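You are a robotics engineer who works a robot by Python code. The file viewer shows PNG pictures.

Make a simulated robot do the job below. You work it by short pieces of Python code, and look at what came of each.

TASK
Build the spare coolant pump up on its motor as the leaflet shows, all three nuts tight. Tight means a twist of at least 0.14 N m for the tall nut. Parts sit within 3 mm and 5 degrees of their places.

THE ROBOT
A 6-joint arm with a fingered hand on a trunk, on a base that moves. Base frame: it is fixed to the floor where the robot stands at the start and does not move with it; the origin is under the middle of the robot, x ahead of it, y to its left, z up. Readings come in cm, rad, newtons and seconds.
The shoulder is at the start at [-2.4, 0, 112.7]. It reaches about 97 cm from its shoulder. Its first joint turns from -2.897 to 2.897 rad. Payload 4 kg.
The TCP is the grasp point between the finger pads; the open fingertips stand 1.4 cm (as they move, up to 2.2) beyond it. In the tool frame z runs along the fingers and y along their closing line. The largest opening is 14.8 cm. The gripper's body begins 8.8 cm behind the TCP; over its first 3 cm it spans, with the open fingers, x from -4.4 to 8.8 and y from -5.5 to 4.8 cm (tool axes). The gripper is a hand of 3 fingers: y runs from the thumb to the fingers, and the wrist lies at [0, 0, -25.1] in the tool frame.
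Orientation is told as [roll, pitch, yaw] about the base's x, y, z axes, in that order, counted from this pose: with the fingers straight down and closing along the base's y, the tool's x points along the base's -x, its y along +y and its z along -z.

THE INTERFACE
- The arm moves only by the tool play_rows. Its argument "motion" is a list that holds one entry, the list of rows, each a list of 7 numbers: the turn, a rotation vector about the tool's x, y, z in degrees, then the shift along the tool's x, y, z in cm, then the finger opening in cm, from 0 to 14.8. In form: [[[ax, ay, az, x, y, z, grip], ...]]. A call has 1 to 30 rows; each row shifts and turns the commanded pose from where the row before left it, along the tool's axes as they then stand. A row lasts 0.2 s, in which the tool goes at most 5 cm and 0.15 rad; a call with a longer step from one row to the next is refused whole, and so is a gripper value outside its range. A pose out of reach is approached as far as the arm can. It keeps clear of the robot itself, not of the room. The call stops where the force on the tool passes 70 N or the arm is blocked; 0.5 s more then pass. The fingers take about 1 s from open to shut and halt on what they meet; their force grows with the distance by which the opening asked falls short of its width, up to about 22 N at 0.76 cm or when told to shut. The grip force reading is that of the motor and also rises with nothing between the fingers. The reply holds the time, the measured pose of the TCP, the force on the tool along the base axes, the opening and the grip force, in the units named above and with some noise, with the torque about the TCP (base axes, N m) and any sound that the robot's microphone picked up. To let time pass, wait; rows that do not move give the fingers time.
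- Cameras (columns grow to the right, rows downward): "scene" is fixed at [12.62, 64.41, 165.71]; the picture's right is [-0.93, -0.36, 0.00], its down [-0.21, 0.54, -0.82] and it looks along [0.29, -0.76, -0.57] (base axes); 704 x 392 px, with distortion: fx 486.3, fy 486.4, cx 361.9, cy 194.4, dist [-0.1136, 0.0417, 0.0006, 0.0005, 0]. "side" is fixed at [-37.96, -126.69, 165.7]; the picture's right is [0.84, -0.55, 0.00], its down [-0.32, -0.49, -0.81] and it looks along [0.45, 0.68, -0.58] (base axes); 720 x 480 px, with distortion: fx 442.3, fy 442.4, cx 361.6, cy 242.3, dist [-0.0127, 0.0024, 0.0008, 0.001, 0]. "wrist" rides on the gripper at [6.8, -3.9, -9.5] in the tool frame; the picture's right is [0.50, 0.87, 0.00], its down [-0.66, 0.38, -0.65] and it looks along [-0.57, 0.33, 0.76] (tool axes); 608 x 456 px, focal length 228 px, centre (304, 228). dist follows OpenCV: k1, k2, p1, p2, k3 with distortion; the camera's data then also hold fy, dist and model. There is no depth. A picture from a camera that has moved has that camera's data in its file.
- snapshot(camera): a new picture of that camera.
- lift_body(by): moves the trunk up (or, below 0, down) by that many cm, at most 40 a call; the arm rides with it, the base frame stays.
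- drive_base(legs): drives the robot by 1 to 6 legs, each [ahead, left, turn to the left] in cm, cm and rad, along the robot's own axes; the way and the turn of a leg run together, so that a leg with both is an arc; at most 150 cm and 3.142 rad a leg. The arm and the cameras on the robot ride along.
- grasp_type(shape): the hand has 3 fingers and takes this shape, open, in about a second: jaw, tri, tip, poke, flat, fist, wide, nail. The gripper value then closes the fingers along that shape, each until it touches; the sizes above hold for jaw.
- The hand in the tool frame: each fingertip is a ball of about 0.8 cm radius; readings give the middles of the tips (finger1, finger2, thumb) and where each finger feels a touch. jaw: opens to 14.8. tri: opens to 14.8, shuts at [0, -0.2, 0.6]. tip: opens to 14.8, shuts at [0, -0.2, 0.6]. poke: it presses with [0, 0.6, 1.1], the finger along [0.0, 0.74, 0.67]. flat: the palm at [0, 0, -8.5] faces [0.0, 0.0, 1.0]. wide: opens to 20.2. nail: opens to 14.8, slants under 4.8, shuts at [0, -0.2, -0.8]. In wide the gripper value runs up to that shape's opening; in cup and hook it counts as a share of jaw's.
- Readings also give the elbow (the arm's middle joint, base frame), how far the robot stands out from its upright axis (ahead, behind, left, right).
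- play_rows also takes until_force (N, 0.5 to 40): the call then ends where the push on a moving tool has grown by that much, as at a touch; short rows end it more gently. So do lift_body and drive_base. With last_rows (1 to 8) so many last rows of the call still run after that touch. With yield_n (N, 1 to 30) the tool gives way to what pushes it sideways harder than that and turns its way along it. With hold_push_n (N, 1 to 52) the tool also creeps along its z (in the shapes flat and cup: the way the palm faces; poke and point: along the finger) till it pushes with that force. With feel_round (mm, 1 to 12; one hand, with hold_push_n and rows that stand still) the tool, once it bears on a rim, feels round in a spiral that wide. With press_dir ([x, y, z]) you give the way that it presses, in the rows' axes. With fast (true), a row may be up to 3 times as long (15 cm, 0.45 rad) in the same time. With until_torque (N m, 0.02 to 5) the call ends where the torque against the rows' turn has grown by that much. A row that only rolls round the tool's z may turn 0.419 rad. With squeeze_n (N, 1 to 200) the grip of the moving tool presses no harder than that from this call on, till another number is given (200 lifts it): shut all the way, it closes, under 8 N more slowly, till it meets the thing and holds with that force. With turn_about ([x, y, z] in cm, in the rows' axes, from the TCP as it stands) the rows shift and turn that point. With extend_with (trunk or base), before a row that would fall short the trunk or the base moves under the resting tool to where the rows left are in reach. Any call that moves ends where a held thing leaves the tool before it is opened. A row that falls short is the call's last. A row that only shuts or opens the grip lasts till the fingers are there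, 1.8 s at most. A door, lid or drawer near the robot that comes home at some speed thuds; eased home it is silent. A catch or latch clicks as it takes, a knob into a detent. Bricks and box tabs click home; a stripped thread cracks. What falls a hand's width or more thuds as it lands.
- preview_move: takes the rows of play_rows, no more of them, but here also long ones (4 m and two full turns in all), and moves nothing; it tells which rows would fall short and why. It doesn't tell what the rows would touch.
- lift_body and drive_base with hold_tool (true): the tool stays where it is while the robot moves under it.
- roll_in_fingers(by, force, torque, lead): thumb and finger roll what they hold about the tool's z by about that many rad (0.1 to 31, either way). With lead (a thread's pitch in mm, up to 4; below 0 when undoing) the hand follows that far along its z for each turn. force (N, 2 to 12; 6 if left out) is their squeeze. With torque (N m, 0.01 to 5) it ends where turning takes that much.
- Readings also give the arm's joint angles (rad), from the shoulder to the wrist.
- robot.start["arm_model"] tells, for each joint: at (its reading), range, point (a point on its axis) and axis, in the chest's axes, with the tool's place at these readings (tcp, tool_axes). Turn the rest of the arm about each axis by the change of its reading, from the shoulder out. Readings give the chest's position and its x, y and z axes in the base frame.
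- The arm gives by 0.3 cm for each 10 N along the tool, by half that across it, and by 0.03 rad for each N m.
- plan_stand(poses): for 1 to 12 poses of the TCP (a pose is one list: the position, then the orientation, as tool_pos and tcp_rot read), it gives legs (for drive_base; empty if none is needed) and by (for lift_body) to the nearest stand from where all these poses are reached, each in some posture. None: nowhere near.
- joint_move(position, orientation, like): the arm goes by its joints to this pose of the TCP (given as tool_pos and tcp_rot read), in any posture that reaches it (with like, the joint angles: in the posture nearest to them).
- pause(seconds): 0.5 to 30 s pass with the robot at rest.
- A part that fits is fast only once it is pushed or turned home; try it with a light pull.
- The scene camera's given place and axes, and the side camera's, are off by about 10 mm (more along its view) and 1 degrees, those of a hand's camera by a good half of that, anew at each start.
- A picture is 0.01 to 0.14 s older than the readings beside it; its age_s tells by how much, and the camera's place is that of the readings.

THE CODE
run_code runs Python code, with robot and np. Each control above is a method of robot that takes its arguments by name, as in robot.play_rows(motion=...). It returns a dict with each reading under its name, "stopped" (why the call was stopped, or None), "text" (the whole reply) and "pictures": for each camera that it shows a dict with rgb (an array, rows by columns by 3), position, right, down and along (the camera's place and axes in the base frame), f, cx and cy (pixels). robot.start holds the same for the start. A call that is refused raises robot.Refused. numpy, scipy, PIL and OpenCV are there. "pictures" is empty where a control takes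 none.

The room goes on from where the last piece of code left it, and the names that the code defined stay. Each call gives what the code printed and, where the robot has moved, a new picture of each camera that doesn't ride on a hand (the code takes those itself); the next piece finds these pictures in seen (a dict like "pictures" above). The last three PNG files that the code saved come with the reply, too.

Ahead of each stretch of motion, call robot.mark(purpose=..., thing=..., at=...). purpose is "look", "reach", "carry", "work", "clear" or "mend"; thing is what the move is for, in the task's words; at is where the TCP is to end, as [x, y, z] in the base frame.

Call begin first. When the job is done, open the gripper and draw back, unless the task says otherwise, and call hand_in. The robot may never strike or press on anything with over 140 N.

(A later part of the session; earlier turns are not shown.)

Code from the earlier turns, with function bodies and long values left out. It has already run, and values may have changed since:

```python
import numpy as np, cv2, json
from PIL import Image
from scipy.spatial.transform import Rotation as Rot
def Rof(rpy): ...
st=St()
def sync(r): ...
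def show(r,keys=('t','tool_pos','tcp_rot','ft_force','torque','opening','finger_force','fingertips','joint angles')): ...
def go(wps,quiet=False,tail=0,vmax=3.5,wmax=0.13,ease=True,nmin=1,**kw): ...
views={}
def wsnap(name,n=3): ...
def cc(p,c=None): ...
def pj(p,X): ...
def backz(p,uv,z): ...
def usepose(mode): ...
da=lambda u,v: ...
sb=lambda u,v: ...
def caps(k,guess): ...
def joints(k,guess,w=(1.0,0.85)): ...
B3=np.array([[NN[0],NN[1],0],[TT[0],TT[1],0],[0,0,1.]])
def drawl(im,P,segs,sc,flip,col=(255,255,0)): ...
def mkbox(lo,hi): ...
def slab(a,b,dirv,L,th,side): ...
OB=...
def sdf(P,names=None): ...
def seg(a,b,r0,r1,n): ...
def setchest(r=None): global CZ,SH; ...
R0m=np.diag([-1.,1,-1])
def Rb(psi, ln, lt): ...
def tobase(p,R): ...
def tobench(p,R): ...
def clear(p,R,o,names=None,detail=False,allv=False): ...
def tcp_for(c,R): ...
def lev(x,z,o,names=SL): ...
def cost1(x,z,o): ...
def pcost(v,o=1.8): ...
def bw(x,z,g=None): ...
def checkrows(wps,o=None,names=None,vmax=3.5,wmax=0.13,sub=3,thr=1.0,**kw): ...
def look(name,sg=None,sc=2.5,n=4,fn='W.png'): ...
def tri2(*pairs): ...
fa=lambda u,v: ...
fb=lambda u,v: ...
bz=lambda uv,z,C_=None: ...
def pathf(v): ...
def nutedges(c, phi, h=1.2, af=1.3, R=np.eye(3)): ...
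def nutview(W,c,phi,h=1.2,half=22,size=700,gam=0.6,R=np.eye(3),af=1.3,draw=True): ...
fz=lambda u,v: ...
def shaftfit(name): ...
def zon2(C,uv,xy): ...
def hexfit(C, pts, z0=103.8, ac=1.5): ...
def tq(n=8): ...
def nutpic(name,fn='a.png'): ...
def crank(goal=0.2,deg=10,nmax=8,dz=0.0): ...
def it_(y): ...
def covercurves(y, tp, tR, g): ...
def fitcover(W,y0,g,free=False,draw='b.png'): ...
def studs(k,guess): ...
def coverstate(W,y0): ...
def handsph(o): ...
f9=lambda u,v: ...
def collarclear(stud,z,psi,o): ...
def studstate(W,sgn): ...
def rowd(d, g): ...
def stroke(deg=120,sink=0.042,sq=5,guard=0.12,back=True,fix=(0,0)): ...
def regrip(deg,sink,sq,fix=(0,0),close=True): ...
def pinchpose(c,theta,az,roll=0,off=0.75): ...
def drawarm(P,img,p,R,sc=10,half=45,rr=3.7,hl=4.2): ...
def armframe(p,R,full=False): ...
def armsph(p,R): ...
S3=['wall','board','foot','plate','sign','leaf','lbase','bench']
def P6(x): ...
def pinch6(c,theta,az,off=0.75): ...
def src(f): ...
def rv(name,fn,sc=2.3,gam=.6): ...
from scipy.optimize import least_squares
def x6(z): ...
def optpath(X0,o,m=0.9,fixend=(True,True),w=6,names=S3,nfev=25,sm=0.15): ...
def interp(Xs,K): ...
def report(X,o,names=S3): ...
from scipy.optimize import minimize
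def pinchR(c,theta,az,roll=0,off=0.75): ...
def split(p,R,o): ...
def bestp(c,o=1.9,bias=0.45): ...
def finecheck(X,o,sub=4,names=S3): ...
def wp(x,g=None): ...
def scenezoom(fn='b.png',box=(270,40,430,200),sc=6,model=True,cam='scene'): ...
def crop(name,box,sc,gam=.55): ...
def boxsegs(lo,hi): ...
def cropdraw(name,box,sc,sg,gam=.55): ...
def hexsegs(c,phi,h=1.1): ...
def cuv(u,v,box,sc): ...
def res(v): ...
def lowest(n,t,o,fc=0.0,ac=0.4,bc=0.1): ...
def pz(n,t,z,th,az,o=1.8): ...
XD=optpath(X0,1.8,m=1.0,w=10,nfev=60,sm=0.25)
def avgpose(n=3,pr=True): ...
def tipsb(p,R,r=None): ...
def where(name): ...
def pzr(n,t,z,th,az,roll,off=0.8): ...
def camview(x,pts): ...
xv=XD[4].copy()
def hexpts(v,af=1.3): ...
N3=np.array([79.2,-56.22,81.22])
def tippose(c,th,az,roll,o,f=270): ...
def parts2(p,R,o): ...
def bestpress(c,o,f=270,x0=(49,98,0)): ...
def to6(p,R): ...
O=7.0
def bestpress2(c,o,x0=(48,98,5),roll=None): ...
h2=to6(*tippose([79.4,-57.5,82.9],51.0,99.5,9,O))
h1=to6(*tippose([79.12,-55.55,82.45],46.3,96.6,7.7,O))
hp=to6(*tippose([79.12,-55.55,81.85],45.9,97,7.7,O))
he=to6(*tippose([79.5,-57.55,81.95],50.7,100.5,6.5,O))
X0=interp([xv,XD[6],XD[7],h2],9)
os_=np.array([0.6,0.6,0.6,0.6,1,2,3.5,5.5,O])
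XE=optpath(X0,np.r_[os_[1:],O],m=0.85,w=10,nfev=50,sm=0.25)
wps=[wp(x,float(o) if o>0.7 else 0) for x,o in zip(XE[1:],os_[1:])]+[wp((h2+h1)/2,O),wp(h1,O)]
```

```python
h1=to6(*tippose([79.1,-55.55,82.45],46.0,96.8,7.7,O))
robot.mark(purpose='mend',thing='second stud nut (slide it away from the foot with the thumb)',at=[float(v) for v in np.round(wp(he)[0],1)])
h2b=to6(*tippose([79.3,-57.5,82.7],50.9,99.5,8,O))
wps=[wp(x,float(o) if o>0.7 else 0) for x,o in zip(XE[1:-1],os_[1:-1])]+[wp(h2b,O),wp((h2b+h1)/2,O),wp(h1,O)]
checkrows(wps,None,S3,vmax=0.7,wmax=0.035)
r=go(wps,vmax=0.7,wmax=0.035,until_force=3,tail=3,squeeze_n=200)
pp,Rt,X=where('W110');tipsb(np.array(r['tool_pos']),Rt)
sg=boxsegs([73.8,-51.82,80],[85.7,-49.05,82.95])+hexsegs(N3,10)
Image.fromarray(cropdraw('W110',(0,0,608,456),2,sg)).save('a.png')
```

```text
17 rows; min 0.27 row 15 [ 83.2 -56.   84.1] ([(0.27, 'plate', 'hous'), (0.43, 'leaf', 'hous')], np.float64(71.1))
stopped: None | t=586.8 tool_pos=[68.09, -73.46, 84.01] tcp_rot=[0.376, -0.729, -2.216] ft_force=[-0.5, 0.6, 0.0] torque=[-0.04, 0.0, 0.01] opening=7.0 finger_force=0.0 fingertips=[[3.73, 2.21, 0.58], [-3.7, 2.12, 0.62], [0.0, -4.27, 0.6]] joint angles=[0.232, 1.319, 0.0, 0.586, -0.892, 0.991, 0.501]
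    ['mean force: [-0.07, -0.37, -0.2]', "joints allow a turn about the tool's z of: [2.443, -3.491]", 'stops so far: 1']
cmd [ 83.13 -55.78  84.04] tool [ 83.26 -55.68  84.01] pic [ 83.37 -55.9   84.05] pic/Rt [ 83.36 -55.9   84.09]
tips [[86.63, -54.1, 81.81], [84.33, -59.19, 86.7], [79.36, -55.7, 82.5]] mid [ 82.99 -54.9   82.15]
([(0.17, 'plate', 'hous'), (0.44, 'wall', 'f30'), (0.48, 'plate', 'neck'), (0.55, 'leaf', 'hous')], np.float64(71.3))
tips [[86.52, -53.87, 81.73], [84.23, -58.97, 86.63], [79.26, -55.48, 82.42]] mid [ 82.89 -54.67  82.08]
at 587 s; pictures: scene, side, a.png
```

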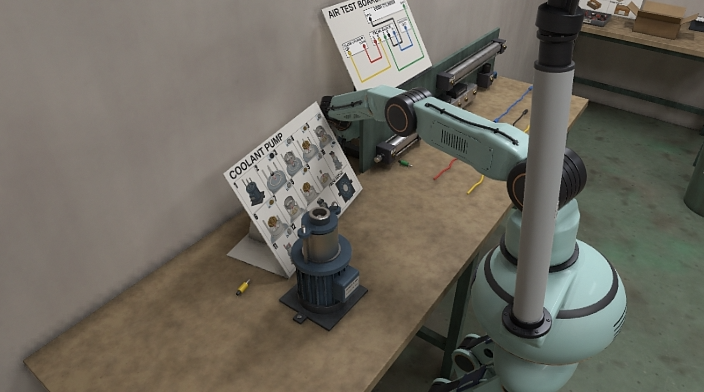

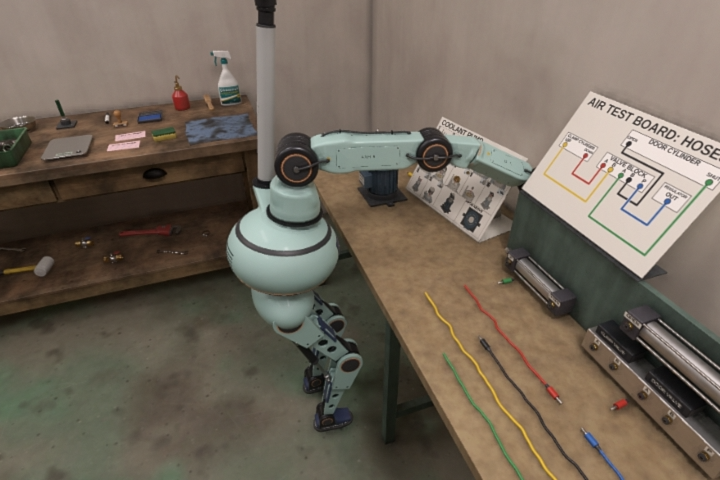

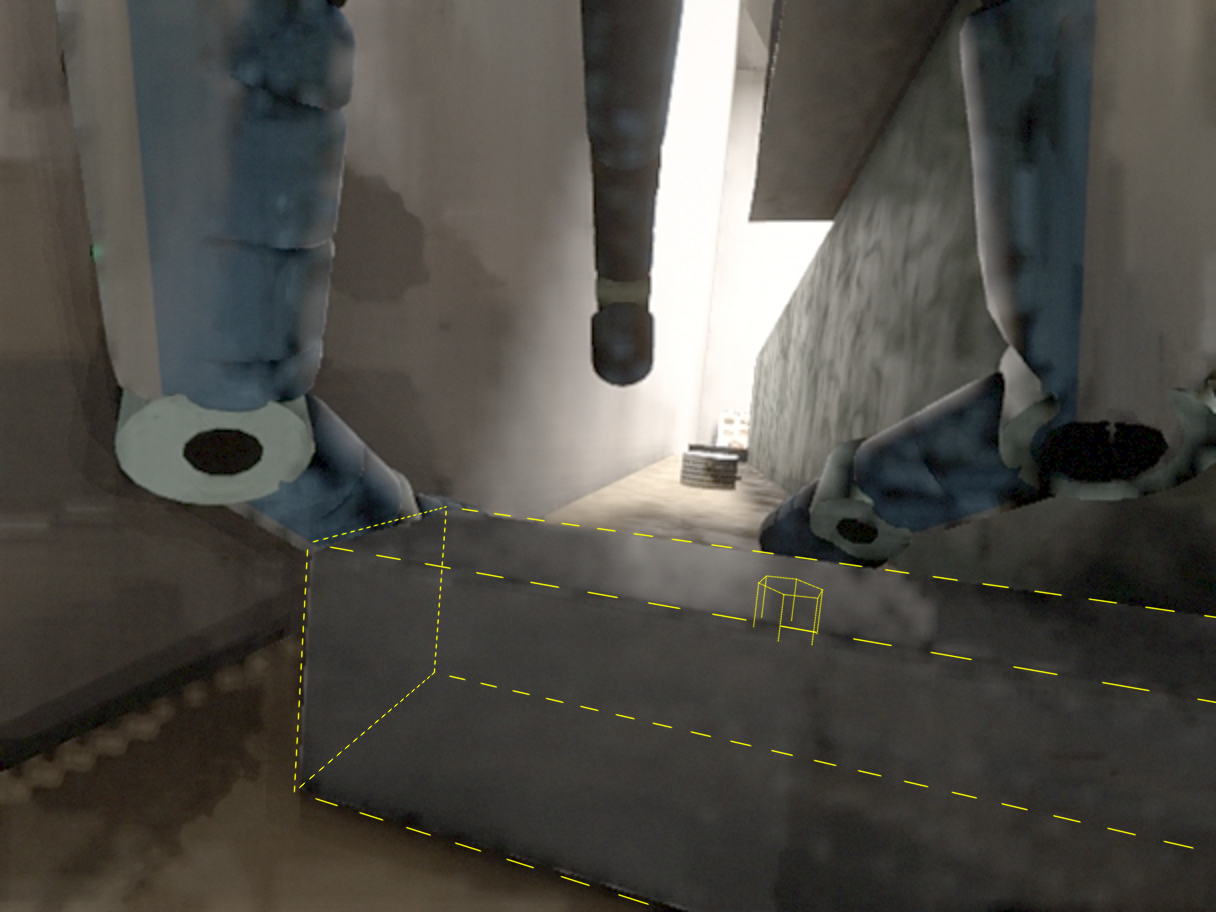

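```python
p,R=tobase(*tippose([78.9,-55.45,81.65],45.7,97,7.7,O))
pm,Rm=tobase(*tippose([78.9,-55.45,82.2],45.9,96.9,7.7,O))
r=go([(pm,Rm,O),(p,R,O)],vmax=0.1,wmax=0.01,until_force=2,tail=3)
def tinfo(r):
    Rt=Rof(r['tcp_rot']);pt=np.array(r['tool_pos']);X=(pt+np.array(r['fingertips'])@Rt.T)@B3.T
    print('F bench',(B3@np.array(r.get('mean force') or r['ft_force'])).round(2),'tips',X.round(2).tolist(),'touch',[None if t_ is None else (B3@(pt+Rt@np.array(t_))).round(2).tolist() for t_ in (r.get('touch') or [])])
tinfo(r);pp,Rt,X=where('W111')
Image.fromarray(cropdraw('W111',(0,100,608,456),2,sg)).save('a.png')
```

```text
stopped: stopped in row 8: the force on the tool changed by as much as was asked; the commanded pose now lies on the row's line, as far along as the tool got | t=588.9 tool_pos=[67.84, -73.27, 83.86] tcp_rot=[0.374, -0.729, -2.214] ft_force=[1.1, 0.3, 1.2] torque=[-0.01, 0.05, 0.01] opening=6.98 finger_force=0.2 fingertips=[[3.73, 2.21, 0.58], [-3.7, 2.12, 0.62], [0.0, -4.27, 0.6]] joint angles=[0.232, 1.309, 0.0, 0.618, -0.904, 0.979, 0.52]
    ['touch: [-, -, [0.47, -4.6, 1.53]]', "joints allow a turn about the tool's z of: [2.443, -3.491]", 'stops so far: 1', "stopped in row 8: the force on the tool changed by as much as was asked; the commanded pose now lies on the row's line, as far along as the tool got"]
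F bench [1.   0.55 1.2 ] tips [[86.23, -53.74, 81.57], [83.95, -58.84, 86.47], [78.97, -55.35, 82.28]] touch [None, None, [78.87, -55.65, 81.23]]
cmd [ 82.97 -55.55  83.86] tool [ 82.97 -55.55  83.86] pic [ 83.17 -55.81  83.73] pic/Rt [ 83.17 -55.82  83.75]
tips [[86.43, -54.0, 81.46], [84.14, -59.1, 86.36], [79.16, -55.62, 82.17]] mid [ 82.79 -54.81  81.81]
([(0.34, 'plate', 'hous'), (0.45, 'leaf', 'hous'), (0.61, 'foot', 'f30'), (0.64, 'wall', 'f30'), (0.67, 'bench', 'f30'), (0.73, 'plate', 'neck'), (0.76, 'foot', 'f270')], np.float64(71.1))
at 589 s; pictures: scene, side, a.png
```

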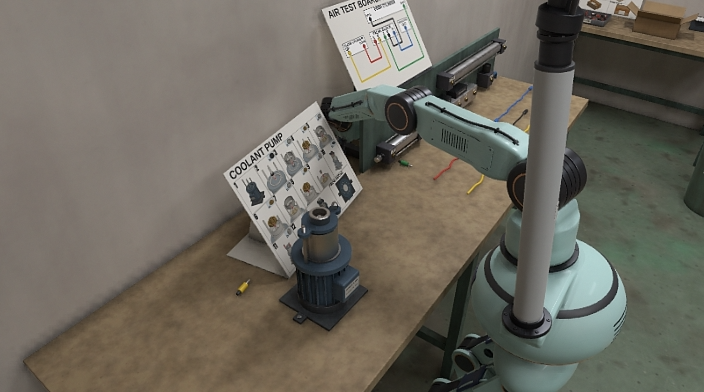

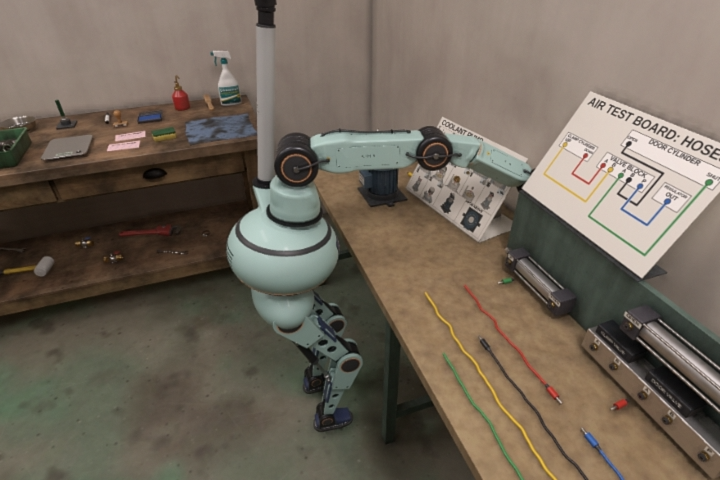

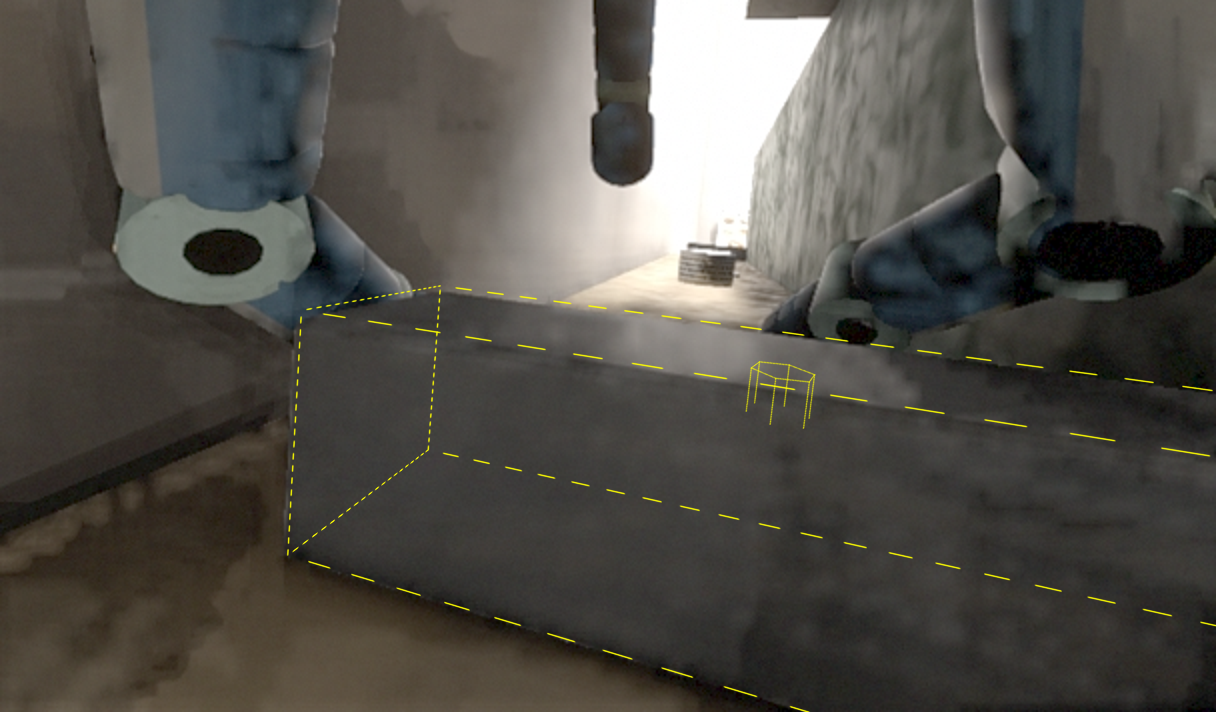

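```python
cT=np.array([0.47,-4.6,1.53])
def drag(dn,dt,th,az,roll,push=2,nrow=6):
    p0,R0=tobench(st.p,st.R);_,R1=pinchpose(np.zeros(3),th,az,roll=roll);p1=p0+R0@cT+[dn,dt,0]-R1@cT
    print(clear(p1+[0.15,-0.2,0],R1,O,S3,detail=0.6))
    p,R=tobase(p1,R1);r=go([(p,R,O)],nmin=nrow,ease=False,tail=2,hold_push_n=push,press_dir=[float(v) for v in st.R.T@[0,0,-1]]);tinfo(r);return r
r=drag(0.15,-0.7,47.6,98,7.4)
pp,Rt,X=where('W112');print('contact pic',None if not r.get('touch') or r['touch'][2] is None else (B3@(pp+Rt@np.array(r['touch'][2]))).round(2))
```

```text
([(0.4, 'plate', 'hous'), (0.5, 'leaf', 'hous')], np.float64(71.0))
stopped: None | t=590.7 tool_pos=[67.89, -74.07, 83.54] tcp_rot=[0.398, -0.741, -2.215] ft_force=[-0.6, -0.2, 0.8] torque=[0.02, 0.05, -0.02] opening=6.98 finger_force=0.0 fingertips=[[3.73, 2.21, 0.58], [-3.7, 2.12, 0.62], [0.0, -4.27, 0.6]] joint angles=[0.237, 1.314, 0.0, 0.627, -0.937, 0.955, 0.539]
    ['mean force: [0.2, -0.02, 0.36]', 'touch: [-, -, [0.55, -4.62, 1.0]]', "joints allow a turn about the tool's z of: [2.443, -3.491]", 'stops so far: 1']
F bench [0.2  0.03 0.36] tips [[86.47, -54.5, 81.26], [84.2, -59.54, 86.22], [79.22, -56.21, 81.91]] touch [None, None, [79.09, -56.08, 81.17]]
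cmd [ 83.21 -56.32  83.54] tool [ 83.21 -56.32  83.54] pic [ 83.19 -56.38  83.45] pic/Rt [ 83.22 -56.37  83.45]
tips [[86.48, -54.55, 81.17], [84.21, -59.6, 86.14], [79.23, -56.26, 81.83]] mid [ 82.85 -55.41  81.5 ]
([(0.37, 'plate', 'hous'), (0.38, 'bench', 'f30'), (0.61, 'foot', 'f30'), (0.66, 'leaf', 'hous'), (0.69, 'wall', 'f30'), (0.72, 'foot', 'f270')], np.float64(70.9))
contact pic [ 79.1  -56.13  81.08]
at 591 s; pictures: scene, side
```

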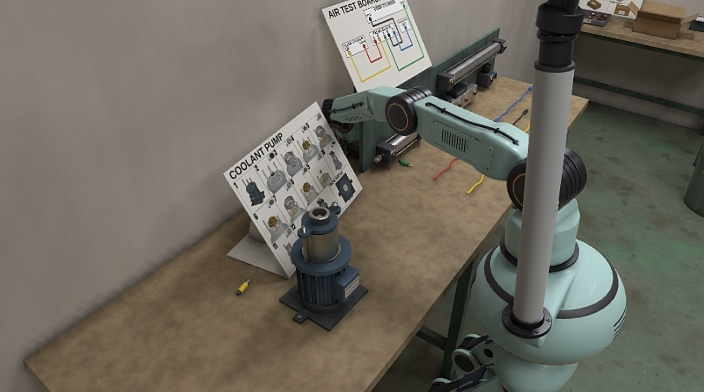

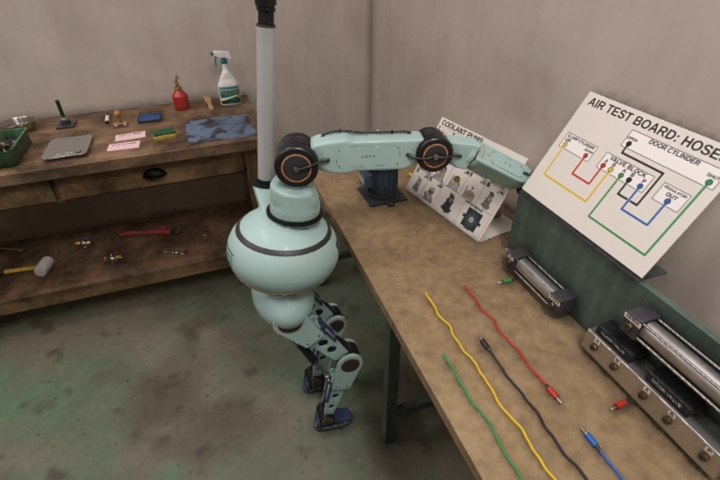

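```python
r=drag(0.15,-0.75,49.4,99.5,6.3,push=1.5)
pp,Rt,X=where('W113')
if r.get('touch') and r['touch'][2] is not None:
    r=drag(0.15,-0.75,51.3,101,5.3,push=1.5)
    pp,Rt,X=where('W114')
```

```text
([(0.5, 'bench', 'f30'), (0.52, 'wall', 'f30'), (0.55, 'plate', 'hous')], np.float64(70.9))
stopped: None | t=592.5 tool_pos=[67.81, -74.54, 83.55] tcp_rot=[0.433, -0.773, -2.235] ft_force=[0.1, -0.4, 1.4] torque=[0.03, 0.13, 0.01] opening=7.03 finger_force=0.1 fingertips=[[3.73, 2.21, 0.58], [-3.7, 2.12, 0.62], [0.0, -4.27, 0.6]] joint angles=[0.237, 1.319, 0.0, 0.639, -0.998, 0.942, 0.586]
    ['mean force: [0.34, 0.36, 1.48]', 'touch: [-, -, [0.4, -4.82, 1.0]]', "joints allow a turn about the tool's z of: [2.269, -3.491]", 'stops so far: 1']
F bench [0.25 0.43 1.48] tips [[86.51, -55.05, 81.23], [84.21, -59.91, 86.37], [79.26, -56.77, 81.88]] touch [None, None, [78.91, -56.75, 81.17]]
cmd [ 83.24 -56.8   83.55] tool [ 83.24 -56.8   83.55] pic [ 83.34 -56.96  83.51] pic/Rt [ 83.34 -56.96  83.53]
tips [[86.61, -55.22, 81.21], [84.31, -60.07, 86.34], [79.36, -56.93, 81.85]] mid [ 82.99 -56.08  81.53]
([(0.42, 'bench', 'f30'), (0.6, 'wall', 'f30'), (0.61, 'leaf', 'hous'), (0.71, 'foot', 'f30'), (0.77, 'plate', 'hous')], np.float64(70.9))
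([(0.55, 'bench', 'f30')], np.float64(70.4))
stopped: None | t=594.4 tool_pos=[67.68, -75.17, 83.69] tcp_rot=[0.478, -0.789, -2.249] ft_force=[1.0, 0.3, 1.2] torque=[0.0, 0.01, -0.03] opening=7.06 finger_force=0.0 fingertips=[[3.73, 2.21, 0.58], [-3.7, 2.12, 0.62], [0.0, -4.27, 0.6]] joint angles=[0.243, 1.299, 0.0, 0.703, -1.073, 0.897, 0.66]
    ['mean force: [-0.34, -0.37, 1.03]', 'touch: [-, -, [0.56, -4.76, 0.9]]', "joints allow a turn about the tool's z of: [2.269, -3.665]", 'stops so far: 1']
F bench [-0.24 -0.44  1.03] tips [[86.55, -55.7, 81.4], [84.22, -60.45, 86.61], [79.32, -57.53, 81.93]] touch [None, None, [79.07, -57.36, 81.19]]
cmd [ 83.26 -57.44  83.69] tool [ 83.26 -57.44  83.69] pic [ 83.29 -57.52  83.65] pic/Rt [ 83.26 -57.52  83.65]
tips [[86.56, -55.79, 81.35], [84.23, -60.54, 86.57], [79.33, -57.61, 81.89]] mid [ 82.94 -56.7   81.62]
([(0.56, 'bench', 'f30'), (0.57, 'foot', 'f30'), (0.6, 'leaf', 'hous'), (0.78, 'plate', 'hous'), (0.79, 'wall', 'f30')], np.float64(70.3))
at 594 s; pictures: scene, side
```

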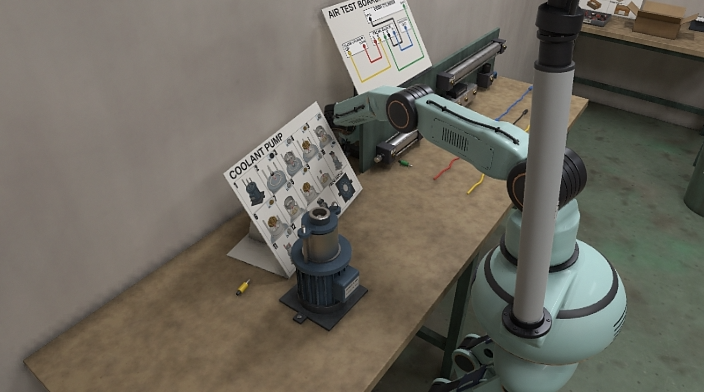

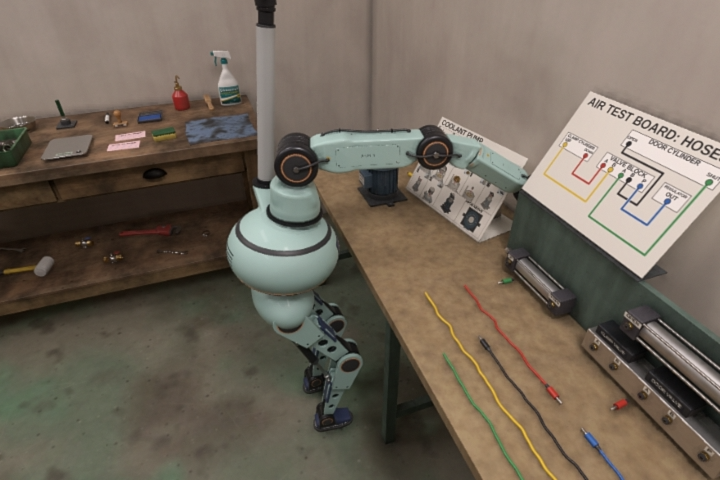

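```python
r=drag(0.3,-0.75,53.2,101.5,4.8,push=1.5)
pp,Rt,X=where('W115')
```

```text
([(0.44, 'wall', 'f30')], np.float64(70.5))
stopped: None | t=596.5 tool_pos=[67.95, -75.86, 83.68] tcp_rot=[0.518, -0.812, -2.262] ft_force=[-0.1, -0.1, 0.7] torque=[0.02, 0.07, 0.03] opening=7.0 finger_force=0.2 fingertips=[[3.73, 2.21, 0.58], [-3.7, 2.12, 0.62], [-0.01, -4.21, 0.45]] joint angles=[0.244, 1.307, 0.0, 0.703, -1.127, 0.883, 0.698]
    ['mean force: [-0.43, 0.07, 1.19]', 'touch: [-, -, [0.46, -4.72, 0.76]]', "joints allow a turn about the tool's z of: [2.269, -3.665]", 'stops so far: 1']
F bench [-0.43 -0.03  1.19] tips [[86.98, -56.34, 81.38], [84.65, -60.95, 86.72], [79.8, -58.15, 81.98]] touch [None, None, [79.52, -58.07, 81.28]]
cmd [ 83.68 -58.05  83.68] tool [ 83.68 -58.05  83.68] pic [ 83.55 -58.22  83.62] pic/Rt [ 83.55 -58.22  83.63]
tips [[86.86, -56.51, 81.33], [84.52, -61.12, 86.67], [79.68, -58.32, 81.94]] mid [ 83.27 -57.41  81.64]
([(0.54, 'bench', 'f30'), (0.6, 'wall', 'f30'), (0.74, 'foot', 'f30')], np.float64(70.3))
at 597 s; pictures: scene, side
```

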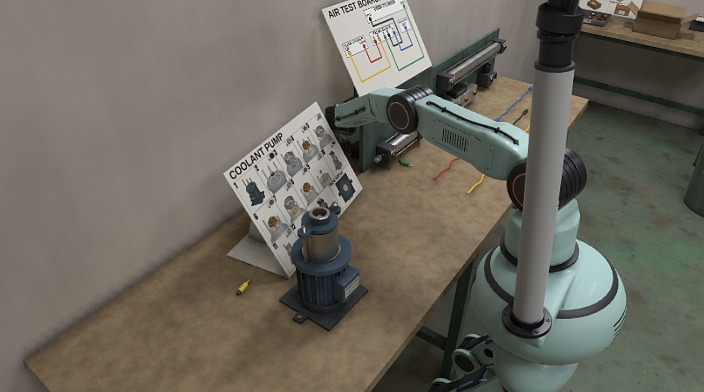

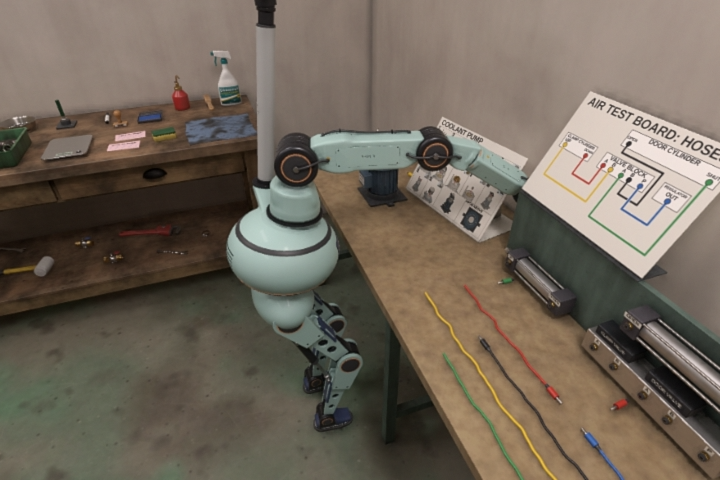

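```python
robot.mark(purpose='look',thing='second stud nut',at=[float(v) for v in np.round(wp(XE[1])[0],1)])
p0,R0=tobench(st.p,st.R);x0_=to6(p0,R0);print(x0_.round(2))
xa=x0_.copy();xa[2]+=0.8;xa[1]-=0.25;xa[5]+=1.3;xa[0]-=0.1
xb=XE[1].copy();xb[0]-=0.2;xb[4]+=0.45
wps=[wp(xa,O),wp(XE[5],3.2),wp(XE[4],2.2),wp(XE[3],2.2),wp((XE[2]+xb)/2-[0.1,0,0,0,0,0],2.2),wp(xb,2.2)]
checkrows(wps,None,S3,vmax=0.7,wmax=0.04)
r=go(wps,vmax=0.7,wmax=0.04,until_force=4,tail=2)
pp,Rt,X=where('W116');W=wsnap('W116',8);usepose('pic')
Image.fromarray(cropdraw('W116',(150,256,608,456),3,boxsegs([73.8,-51.82,80],[85.7,-49.05,82.95])+hexsegs([79.7,-58.3,81.22],10))).save('a.png')
```

```text
[ 83.68 -58.05  83.68 106.59 -11.03  52.14]
10 rows; min 0.5 row 0 [ 83.7 -58.1  83.8] ([(0.5, 'wall', 'f30'), (0.7, 'bench', 'f30'), (0.7, 'leaf', 'hous')], np.float64(70.3))
stopped: None | t=599.1 tool_pos=[69.48, -75.96, 87.02] tcp_rot=[0.659, -0.885, -2.173] ft_force=[0.6, 0.2, 0.5] torque=[0.0, -0.01, 0.01] opening=2.22 finger_force=0.0 fingertips=[[1.57, 0.94, 0.57], [-1.63, 0.9, 0.59], [-0.06, -1.92, 0.59]] joint angles=[0.251, 1.173, 0.0, 0.977, -1.499, 0.721, 0.962]
    ['mean force: [-0.03, -0.01, -0.02]', "joints allow a turn about the tool's z of: [1.92, -3.84]", 'stops so far: 1']
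cmd [ 85.37 -57.85  87.  ] tool [ 85.19 -57.79  87.02] pic [ 85.35 -58.03  86.94] pic/Rt [ 68.27 -50.4   83.07]
tips [[68.77, -52.11, 83.79], [66.39, -50.01, 83.39], [68.66, -50.21, 81.1]] mid [ 68.72 -51.16  82.45]
([(-2.95, 'leaf', 'fore'), (-2.27, 'board', 'palm'), (-1.73, 'board', 'f270'), (-1.68, 'board', 'f30'), (-0.52, 'bench', 'f270'), (-0.37, 'board', 'neck')], np.float64(72.3))
at 599 s; pictures: scene, side, a.png
```

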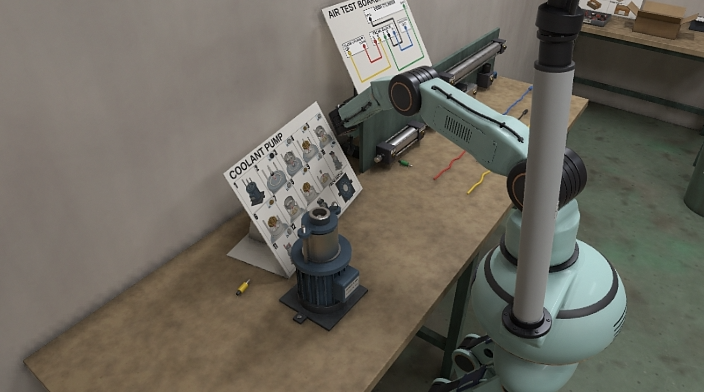

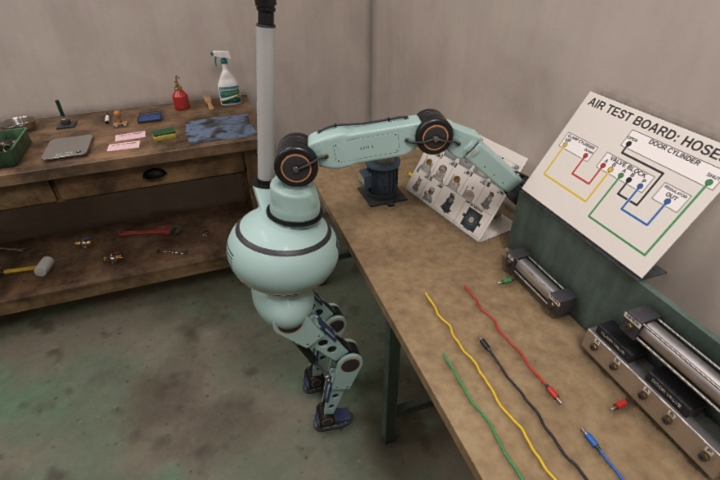

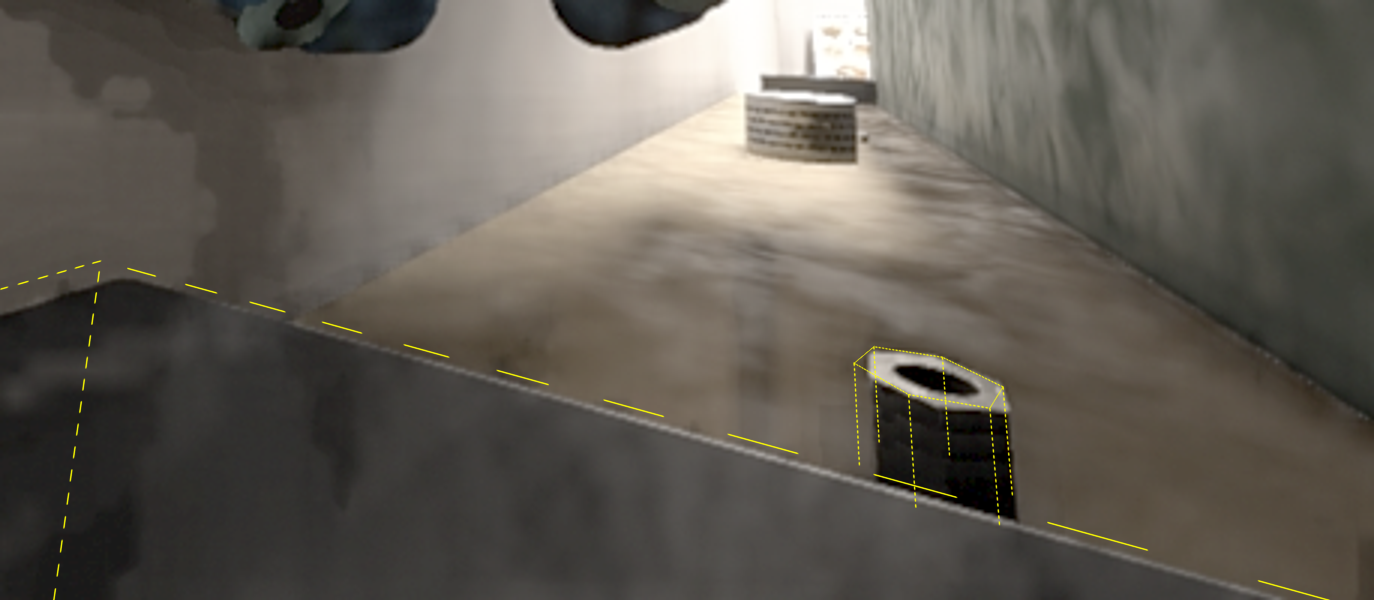

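```python
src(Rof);print(R0m)
R0=np.diag([-1.,1,-1])
print(np.degrees(Rot.from_matrix(Rof(st.last['tcp_rot'])@st.R.T).magnitude()))
pp,Rt,X=where('W116');W=wsnap('W116',12);usepose('pic')
Image.fromarray(cropdraw('W116',(425,360,505,440),14,[],gam=.42)).save('a.png')
```

```text
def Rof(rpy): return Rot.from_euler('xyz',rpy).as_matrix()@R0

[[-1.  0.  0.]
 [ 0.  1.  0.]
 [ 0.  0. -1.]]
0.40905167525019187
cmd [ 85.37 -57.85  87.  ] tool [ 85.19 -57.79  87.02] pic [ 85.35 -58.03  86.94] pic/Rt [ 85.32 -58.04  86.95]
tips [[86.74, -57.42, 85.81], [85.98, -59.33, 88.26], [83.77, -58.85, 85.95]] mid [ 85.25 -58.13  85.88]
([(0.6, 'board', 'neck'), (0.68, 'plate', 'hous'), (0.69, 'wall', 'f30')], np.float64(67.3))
at 599 s; pictures: a.png
```

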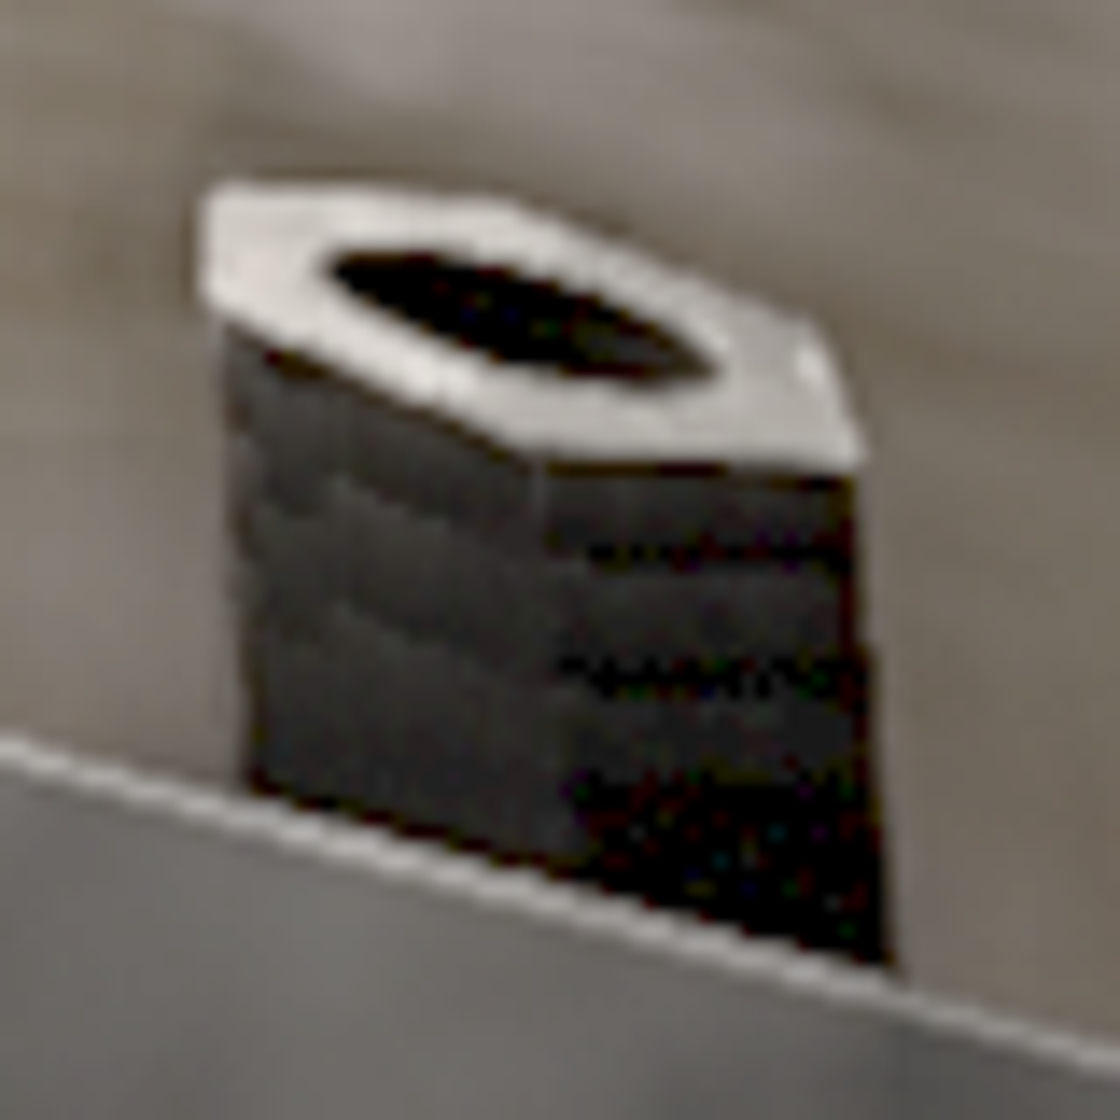

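```python
C=cc(views['W116'])
cor=np.array([cuv(u,v,(425,360),14) for u,v in ((205,185),(205,300),(535,450),(862,470),(815,318),(505,200))])
s=least_squares(lambda v:(pj(C,hexpts(v)@B3)[0]-cor).ravel(),[79.6,-58.3,81.15,-30]);print('free z',s.x.round(2),np.abs(s.fun).max().round(2))
for z in (81.05,81.15,81.25):
    s2=least_squares(lambda v:(pj(C,hexpts([v[0],v[1],z,v[2]],v[3])@B3)[0]-cor).ravel(),[79.6,-58.3,-30,1.3]);print(z,s2.x.round(2),np.abs(s2.fun).max().round(2),'foot edge',[(B3@backz(C,uv,z+1.7)[0]).round(2)[:2].tolist() for uv in (cuv(0,740,(425,360),14),cuv(1120,1045,(425,360),14),cuv(122,277,(150,256),3))])
P=hexpts(s.x)
for k,uv in ((1,(250,790)),(3,(900,975))):
    print('visible height',[ (h,np.round(np.array(pj(C,(P[k]-[0,0,h])@B3)[0][0])-cuv(*uv,(425,360),14),1).tolist()) for h in (1.0,1.1,1.2)])
```

```text
free z [ 79.62 -58.31  81.19 -34.75] 1.07
81.05 [ 79.58 -58.71 -34.75   1.35] 1.07 foot edge [[80.83, -52.17], [79.91, -52.19], [85.77, -52.1]]
81.15 [ 79.61 -58.42 -34.75   1.31] 1.07 foot edge [[80.83, -51.95], [79.96, -51.97], [85.52, -51.88]]
81.25 [ 79.65 -58.12 -34.75   1.28] 1.07 foot edge [[80.83, -51.74], [80.01, -51.75], [85.27, -51.67]]
visible height [(1.0, [1.5, 2.7]), (1.1, [1.3, -0.6]), (1.2, [1.1, -4.0])]
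visible height [(1.0, [-0.9, 0.7]), (1.1, [-1.3, -3.0]), (1.2, [-1.6, -6.7])]
at 599 s; pictures: none, as the robot has not moved
```

```python
N3=np.array([79.68,-58.3,81.22]);G=2.2
def pz2(n,t,z,th,az,roll=0): return to6(*pzr(n,t,z,th,az,roll,off=0.93))
xh=pz2(79.68,-58.1,81.9,50.3,89.7);xg=pz2(79.68,-58.05,80.85,48.9,89.3);xm=pz2(80.9,-58.7,82.4,53.0,94)
for x in (xm,xh,xg): print(x.round(2),clear(*P6(x),G,S3,detail=1.0))
robot.mark(purpose='reach',thing='second stud nut',at=[float(v) for v in np.round(wp(xg)[0],1)])
wps=[wp((XE[2]+xb)/2-[0.1,0,0,0,0,0],G),wp(XE[3],G),wp(XE[4],G),wp(XD[9],G),wp(XD[10],G),wp(xm,G),wp(xh,G)]
checkrows(wps,None,S3,vmax=0.9,wmax=0.045)
```

```text
[ 80.91 -58.82  83.47  93.8   -3.7   52.87] ([(0.93, 'plate', 'hous')], np.float64(70.5))
[ 79.68 -58.27  82.97  89.5    0.26  50.3 ] ([(0.45, 'board', 'f270'), (0.65, 'foot', 'f270'), (0.66, 'plate', 'hous'), (0.86, 'foot', 'f30')], np.float64(70.7))
[ 79.68 -58.25  81.91  89.1    0.6   48.9 ] ([(0.03, 'bench', 'f270'), (0.03, 'bench', 'f30'), (0.1, 'foot', 'f270'), (0.32, 'foot', 'f30'), (0.48, 'board', 'f270'), (0.68, 'board', 'fore'), (0.7, 'bench', 'cam'), (0.92, 'plate', 'hous')], np.float64(71.0))
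13 rows; min 0.45 row 12 [ 79.7 -58.3  83. ] ([(0.45, 'board', 'f270'), (0.65, 'foot', 'f270'), (0.66, 'plate', 'hous')], np.float64(70.7))
at 599 s; pictures: none, as the robot has not moved
```

```python
r=go(wps,vmax=0.9,wmax=0.045,until_force=3,tail=2)
pp,Rt,X=where('W117');tinfo(r);W=wsnap('W117',6);usepose('pic')
sg=boxsegs([73.8,-51.87,80.1],[85.65,-49.07,82.92])+hexsegs(N3,25)
Image.fromarray(cropdraw('W117',(0,130,608,456),2,sg,gam=.45)).save('a.png')
```

```text
stopped: None | t=603.0 tool_pos=[63.83, -75.13, 82.97] tcp_rot=[0.543, -0.726, -2.549] ft_force=[0.4, 0.2, -0.9] torque=[0.02, 0.0, -0.02] opening=2.22 finger_force=0.1 fingertips=[[1.57, 0.94, 0.57], [-1.63, 0.9, 0.59], [-0.06, -1.92, 0.59]] joint angles=[0.253, 1.323, 0.0, 0.66, -0.991, 1.042, 0.817]
    ['mean force: [0.1, 0.06, 0.4]', "joints allow a turn about the tool's z of: [2.094, -3.84]", 'stops so far: 1']
cmd [ 79.68 -58.27  82.97] tool [ 79.5  -58.29  82.97] pic [ 79.6  -58.37  82.81] pic/Rt [ 79.61 -58.37  82.82]
tips [[81.22, -58.25, 81.77], [79.56, -60.01, 83.87], [77.92, -58.23, 81.74]] mid [ 79.57 -58.24  81.76]
([(0.4, 'board', 'f270'), (0.6, 'foot', 'f270'), (0.66, 'plate', 'hous')], np.float64(70.7))
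F bench [0.08 0.08 0.4 ] tips [[81.11, -58.17, 81.93], [79.45, -59.94, 84.02], [77.81, -58.15, 81.89]] touch []
at 603 s; pictures: scene, side, a.png
```

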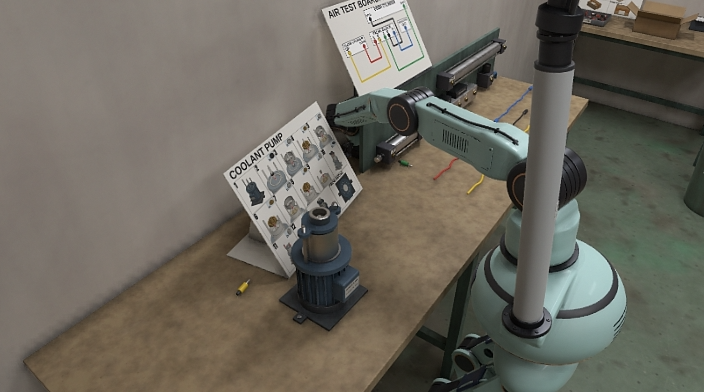

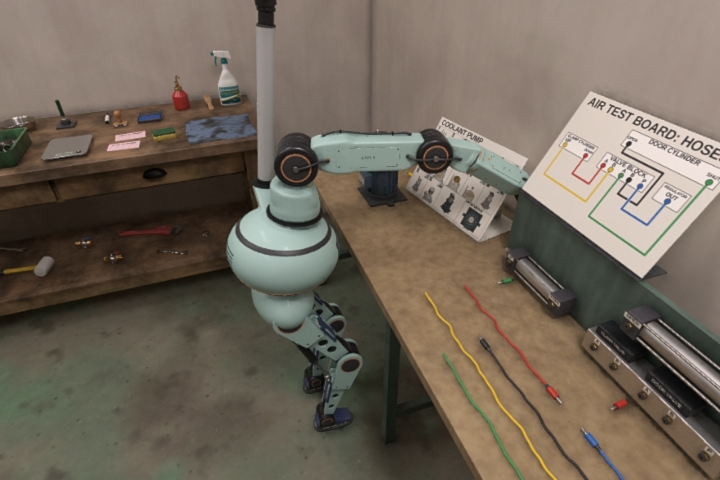

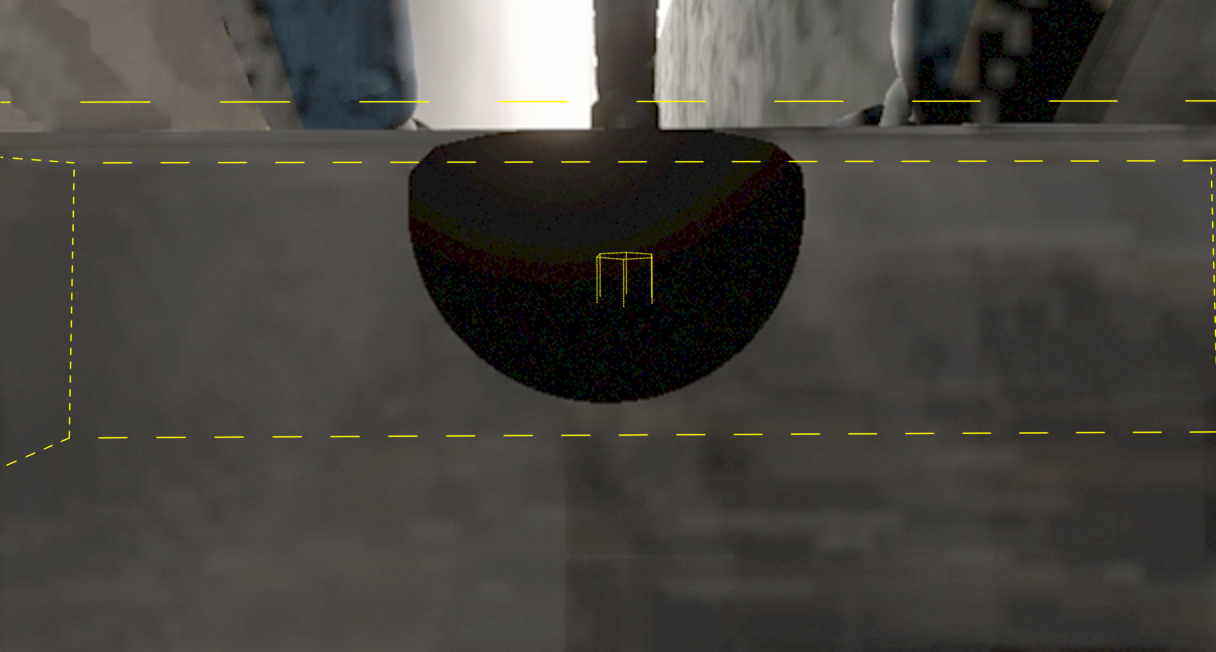

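```python
xg=pz2(79.8,-57.95,80.75,48.2,89.7);print(clear(*P6(xg),G,S3,detail=0.7))
xi=pz2(79.8,-57.98,81.5,49.2,89.7)
r=go([wp(xi,G),wp(xg,G)],vmax=0.14,wmax=0.01,until_force=2,tail=3)
pp,Rt,X=where('W118');tinfo(r)
```

```text
([(-0.06, 'bench', 'f270'), (-0.06, 'bench', 'f30'), (0.06, 'foot', 'f270'), (0.25, 'foot', 'f30'), (0.57, 'board', 'f270'), (0.58, 'board', 'fore')], np.float64(71.0))
stopped: stopped in row 10: the force on the tool changed by as much as was asked; the commanded pose now lies on the row's line, as far along as the tool got | t=605.5 tool_pos=[63.84, -75.04, 82.07] tcp_rot=[0.513, -0.704, -2.531] ft_force=[0.2, 0.2, 1.0] torque=[0.01, -0.03, 0.0] opening=2.19 finger_force=0.1 fingertips=[[1.57, 0.94, 0.57], [-1.63, 0.9, 0.59], [-0.04, -1.85, 0.58]] joint angles=[0.257, 1.344, 0.0, 0.625, -0.951, 1.038, 0.78]
    ['touch: [-, -, [0.53, -1.98, 1.52]]', "joints allow a turn about the tool's z of: [2.094, -3.665]", 'stops so far: 1', "stopped in row 10: the force on the tool changed by as much as was asked; the commanded pose now lies on the row's line, as far along as the tool got"]
cmd [ 79.49 -58.2   82.07] tool [ 79.49 -58.2   82.07] pic [ 79.67 -58.33  82.1 ] pic/Rt [ 79.65 -58.33  82.11]
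tips [[81.25, -58.18, 81.07], [79.59, -60.0, 83.11], [78.03, -58.15, 81.06]] mid [ 79.64 -58.17  81.06]
([(0.24, 'bench', 'f270'), (0.24, 'bench', 'f30'), (0.29, 'foot', 'f270'), (0.44, 'board', 'f270'), (0.47, 'board', 'fore'), (0.51, 'plate', 'hous'), (0.54, 'foot', 'f30'), (0.69, 'plate', 'fore')], np.float64(70.9))
F bench [0.15 0.24 1.  ] tips [[81.09, -58.05, 81.03], [79.44, -59.88, 83.07], [77.87, -58.03, 81.02]] touch [None, None, [78.04, -58.36, 79.98]]
at 606 s; pictures: scene, side
```

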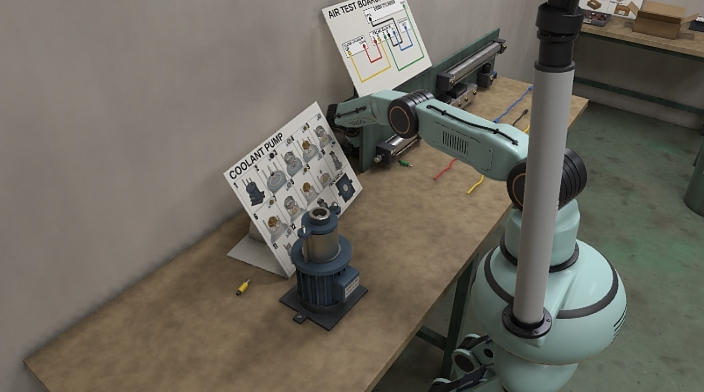

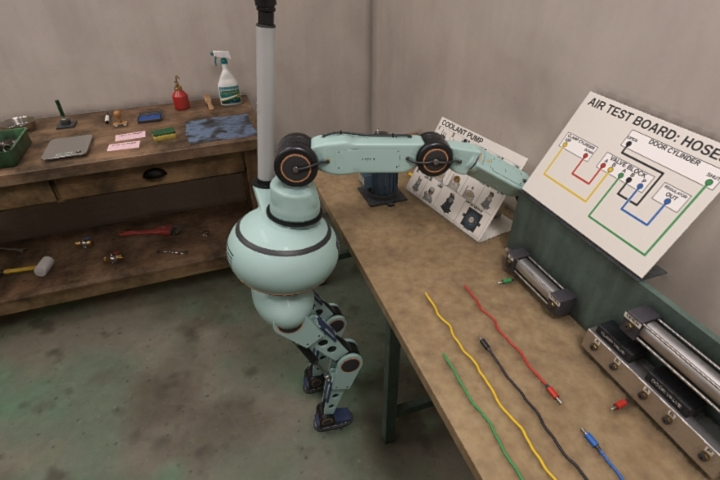

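```python
pd=[float(v) for v in st.R.T@[0,0,-1]]
r=robot.play_rows(motion=[[[0,0,0,0,0,0,G]]*5],hold_push_n=3,press_dir=pd);sync(r);show(r);tinfo(r)
```

```text
stopped: None | t=607.0 tool_pos=[63.87, -75.04, 82.08] tcp_rot=[0.514, -0.706, -2.53] ft_force=[0.5, 0.4, 3.6] torque=[0.0, 0.05, 0.01] opening=2.09 finger_force=0.1 fingertips=[[1.57, 0.94, 0.57], [-1.63, 0.9, 0.59], [-0.04, -1.85, 0.58]] joint angles=[0.257, 1.347, 0.0, 0.616, -0.948, 1.042, 0.777]
    ['mean force: [0.35, 0.04, 3.03]', 'touch: [-, -, [0.51, -2.07, 1.47]]', "joints allow a turn about the tool's z of: [2.094, -3.665]", 'stops so far: 1']
F bench [0.33 0.12 3.03] tips [[81.12, -58.05, 81.04], [79.47, -59.87, 83.08], [77.9, -58.03, 81.03]] touch [None, None, [77.98, -58.3, 80.0]]
at 607 s; pictures: scene, side
```

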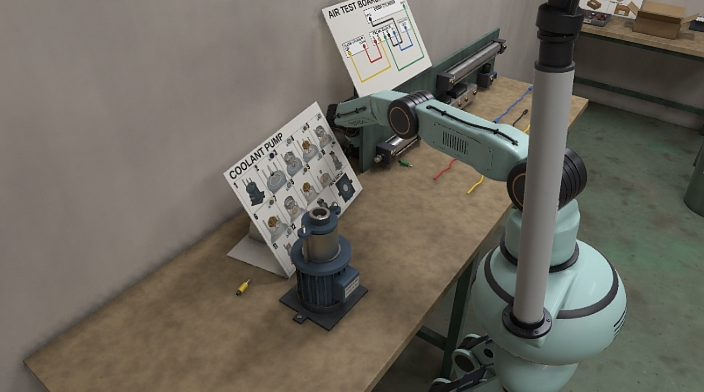

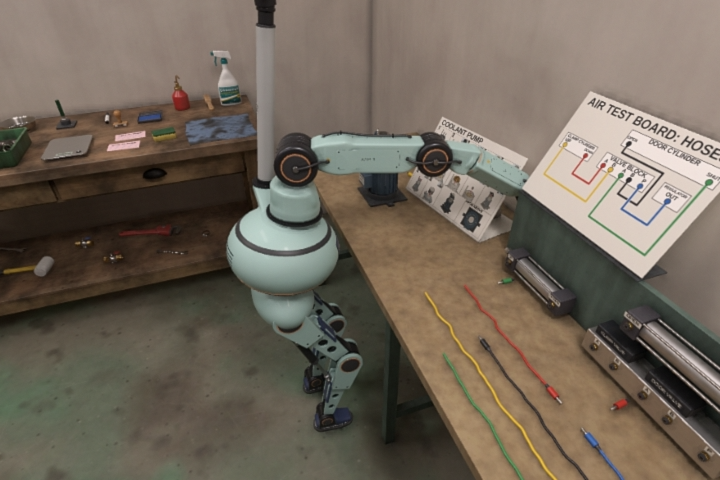

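```python
r=robot.play_rows(motion=[[[0,0,0,0,0,0,0.]]*4],hold_push_n=3,press_dir=pd,squeeze_n=4);sync(r);st.grip=0;show(r);tinfo(r)
T=np.array(r['fingertips']);print('gap',np.linalg.norm(T[0]-T[2]).round(2))
```

```text
stopped: None | t=609.0 tool_pos=[64.11, -75.0, 81.76] tcp_rot=[0.514, -0.705, -2.53] ft_force=[0.6, 1.5, 2.7] torque=[-0.03, 0.04, -0.02] opening=0.96 finger_force=3.9 fingertips=[[1.18, 0.93, 0.53], [-0.45, 0.22, 0.4], [-0.05, -1.28, 0.5]] joint angles=[0.257, 1.354, 0.0, 0.611, -0.949, 1.042, 0.778]
    ['mean force: [-0.36, 0.3, 2.63]', 'touch: [[0.92, 0.23, 0.62], [-0.06, 0.02, 1.0], [0.29, -0.92, 0.84]]', "joints allow a turn about the tool's z of: [2.094, -3.665]", 'stops so far: 1']
F bench [-0.42  0.21  2.63] tips [[81.14, -58.14, 80.99], [79.71, -58.73, 81.87], [78.61, -58.07, 80.98]] touch [[80.41, -58.12, 80.84], [79.73, -58.89, 81.14], [79.09, -58.25, 80.67]]
gap 2.53
at 609 s; pictures: scene, side
```

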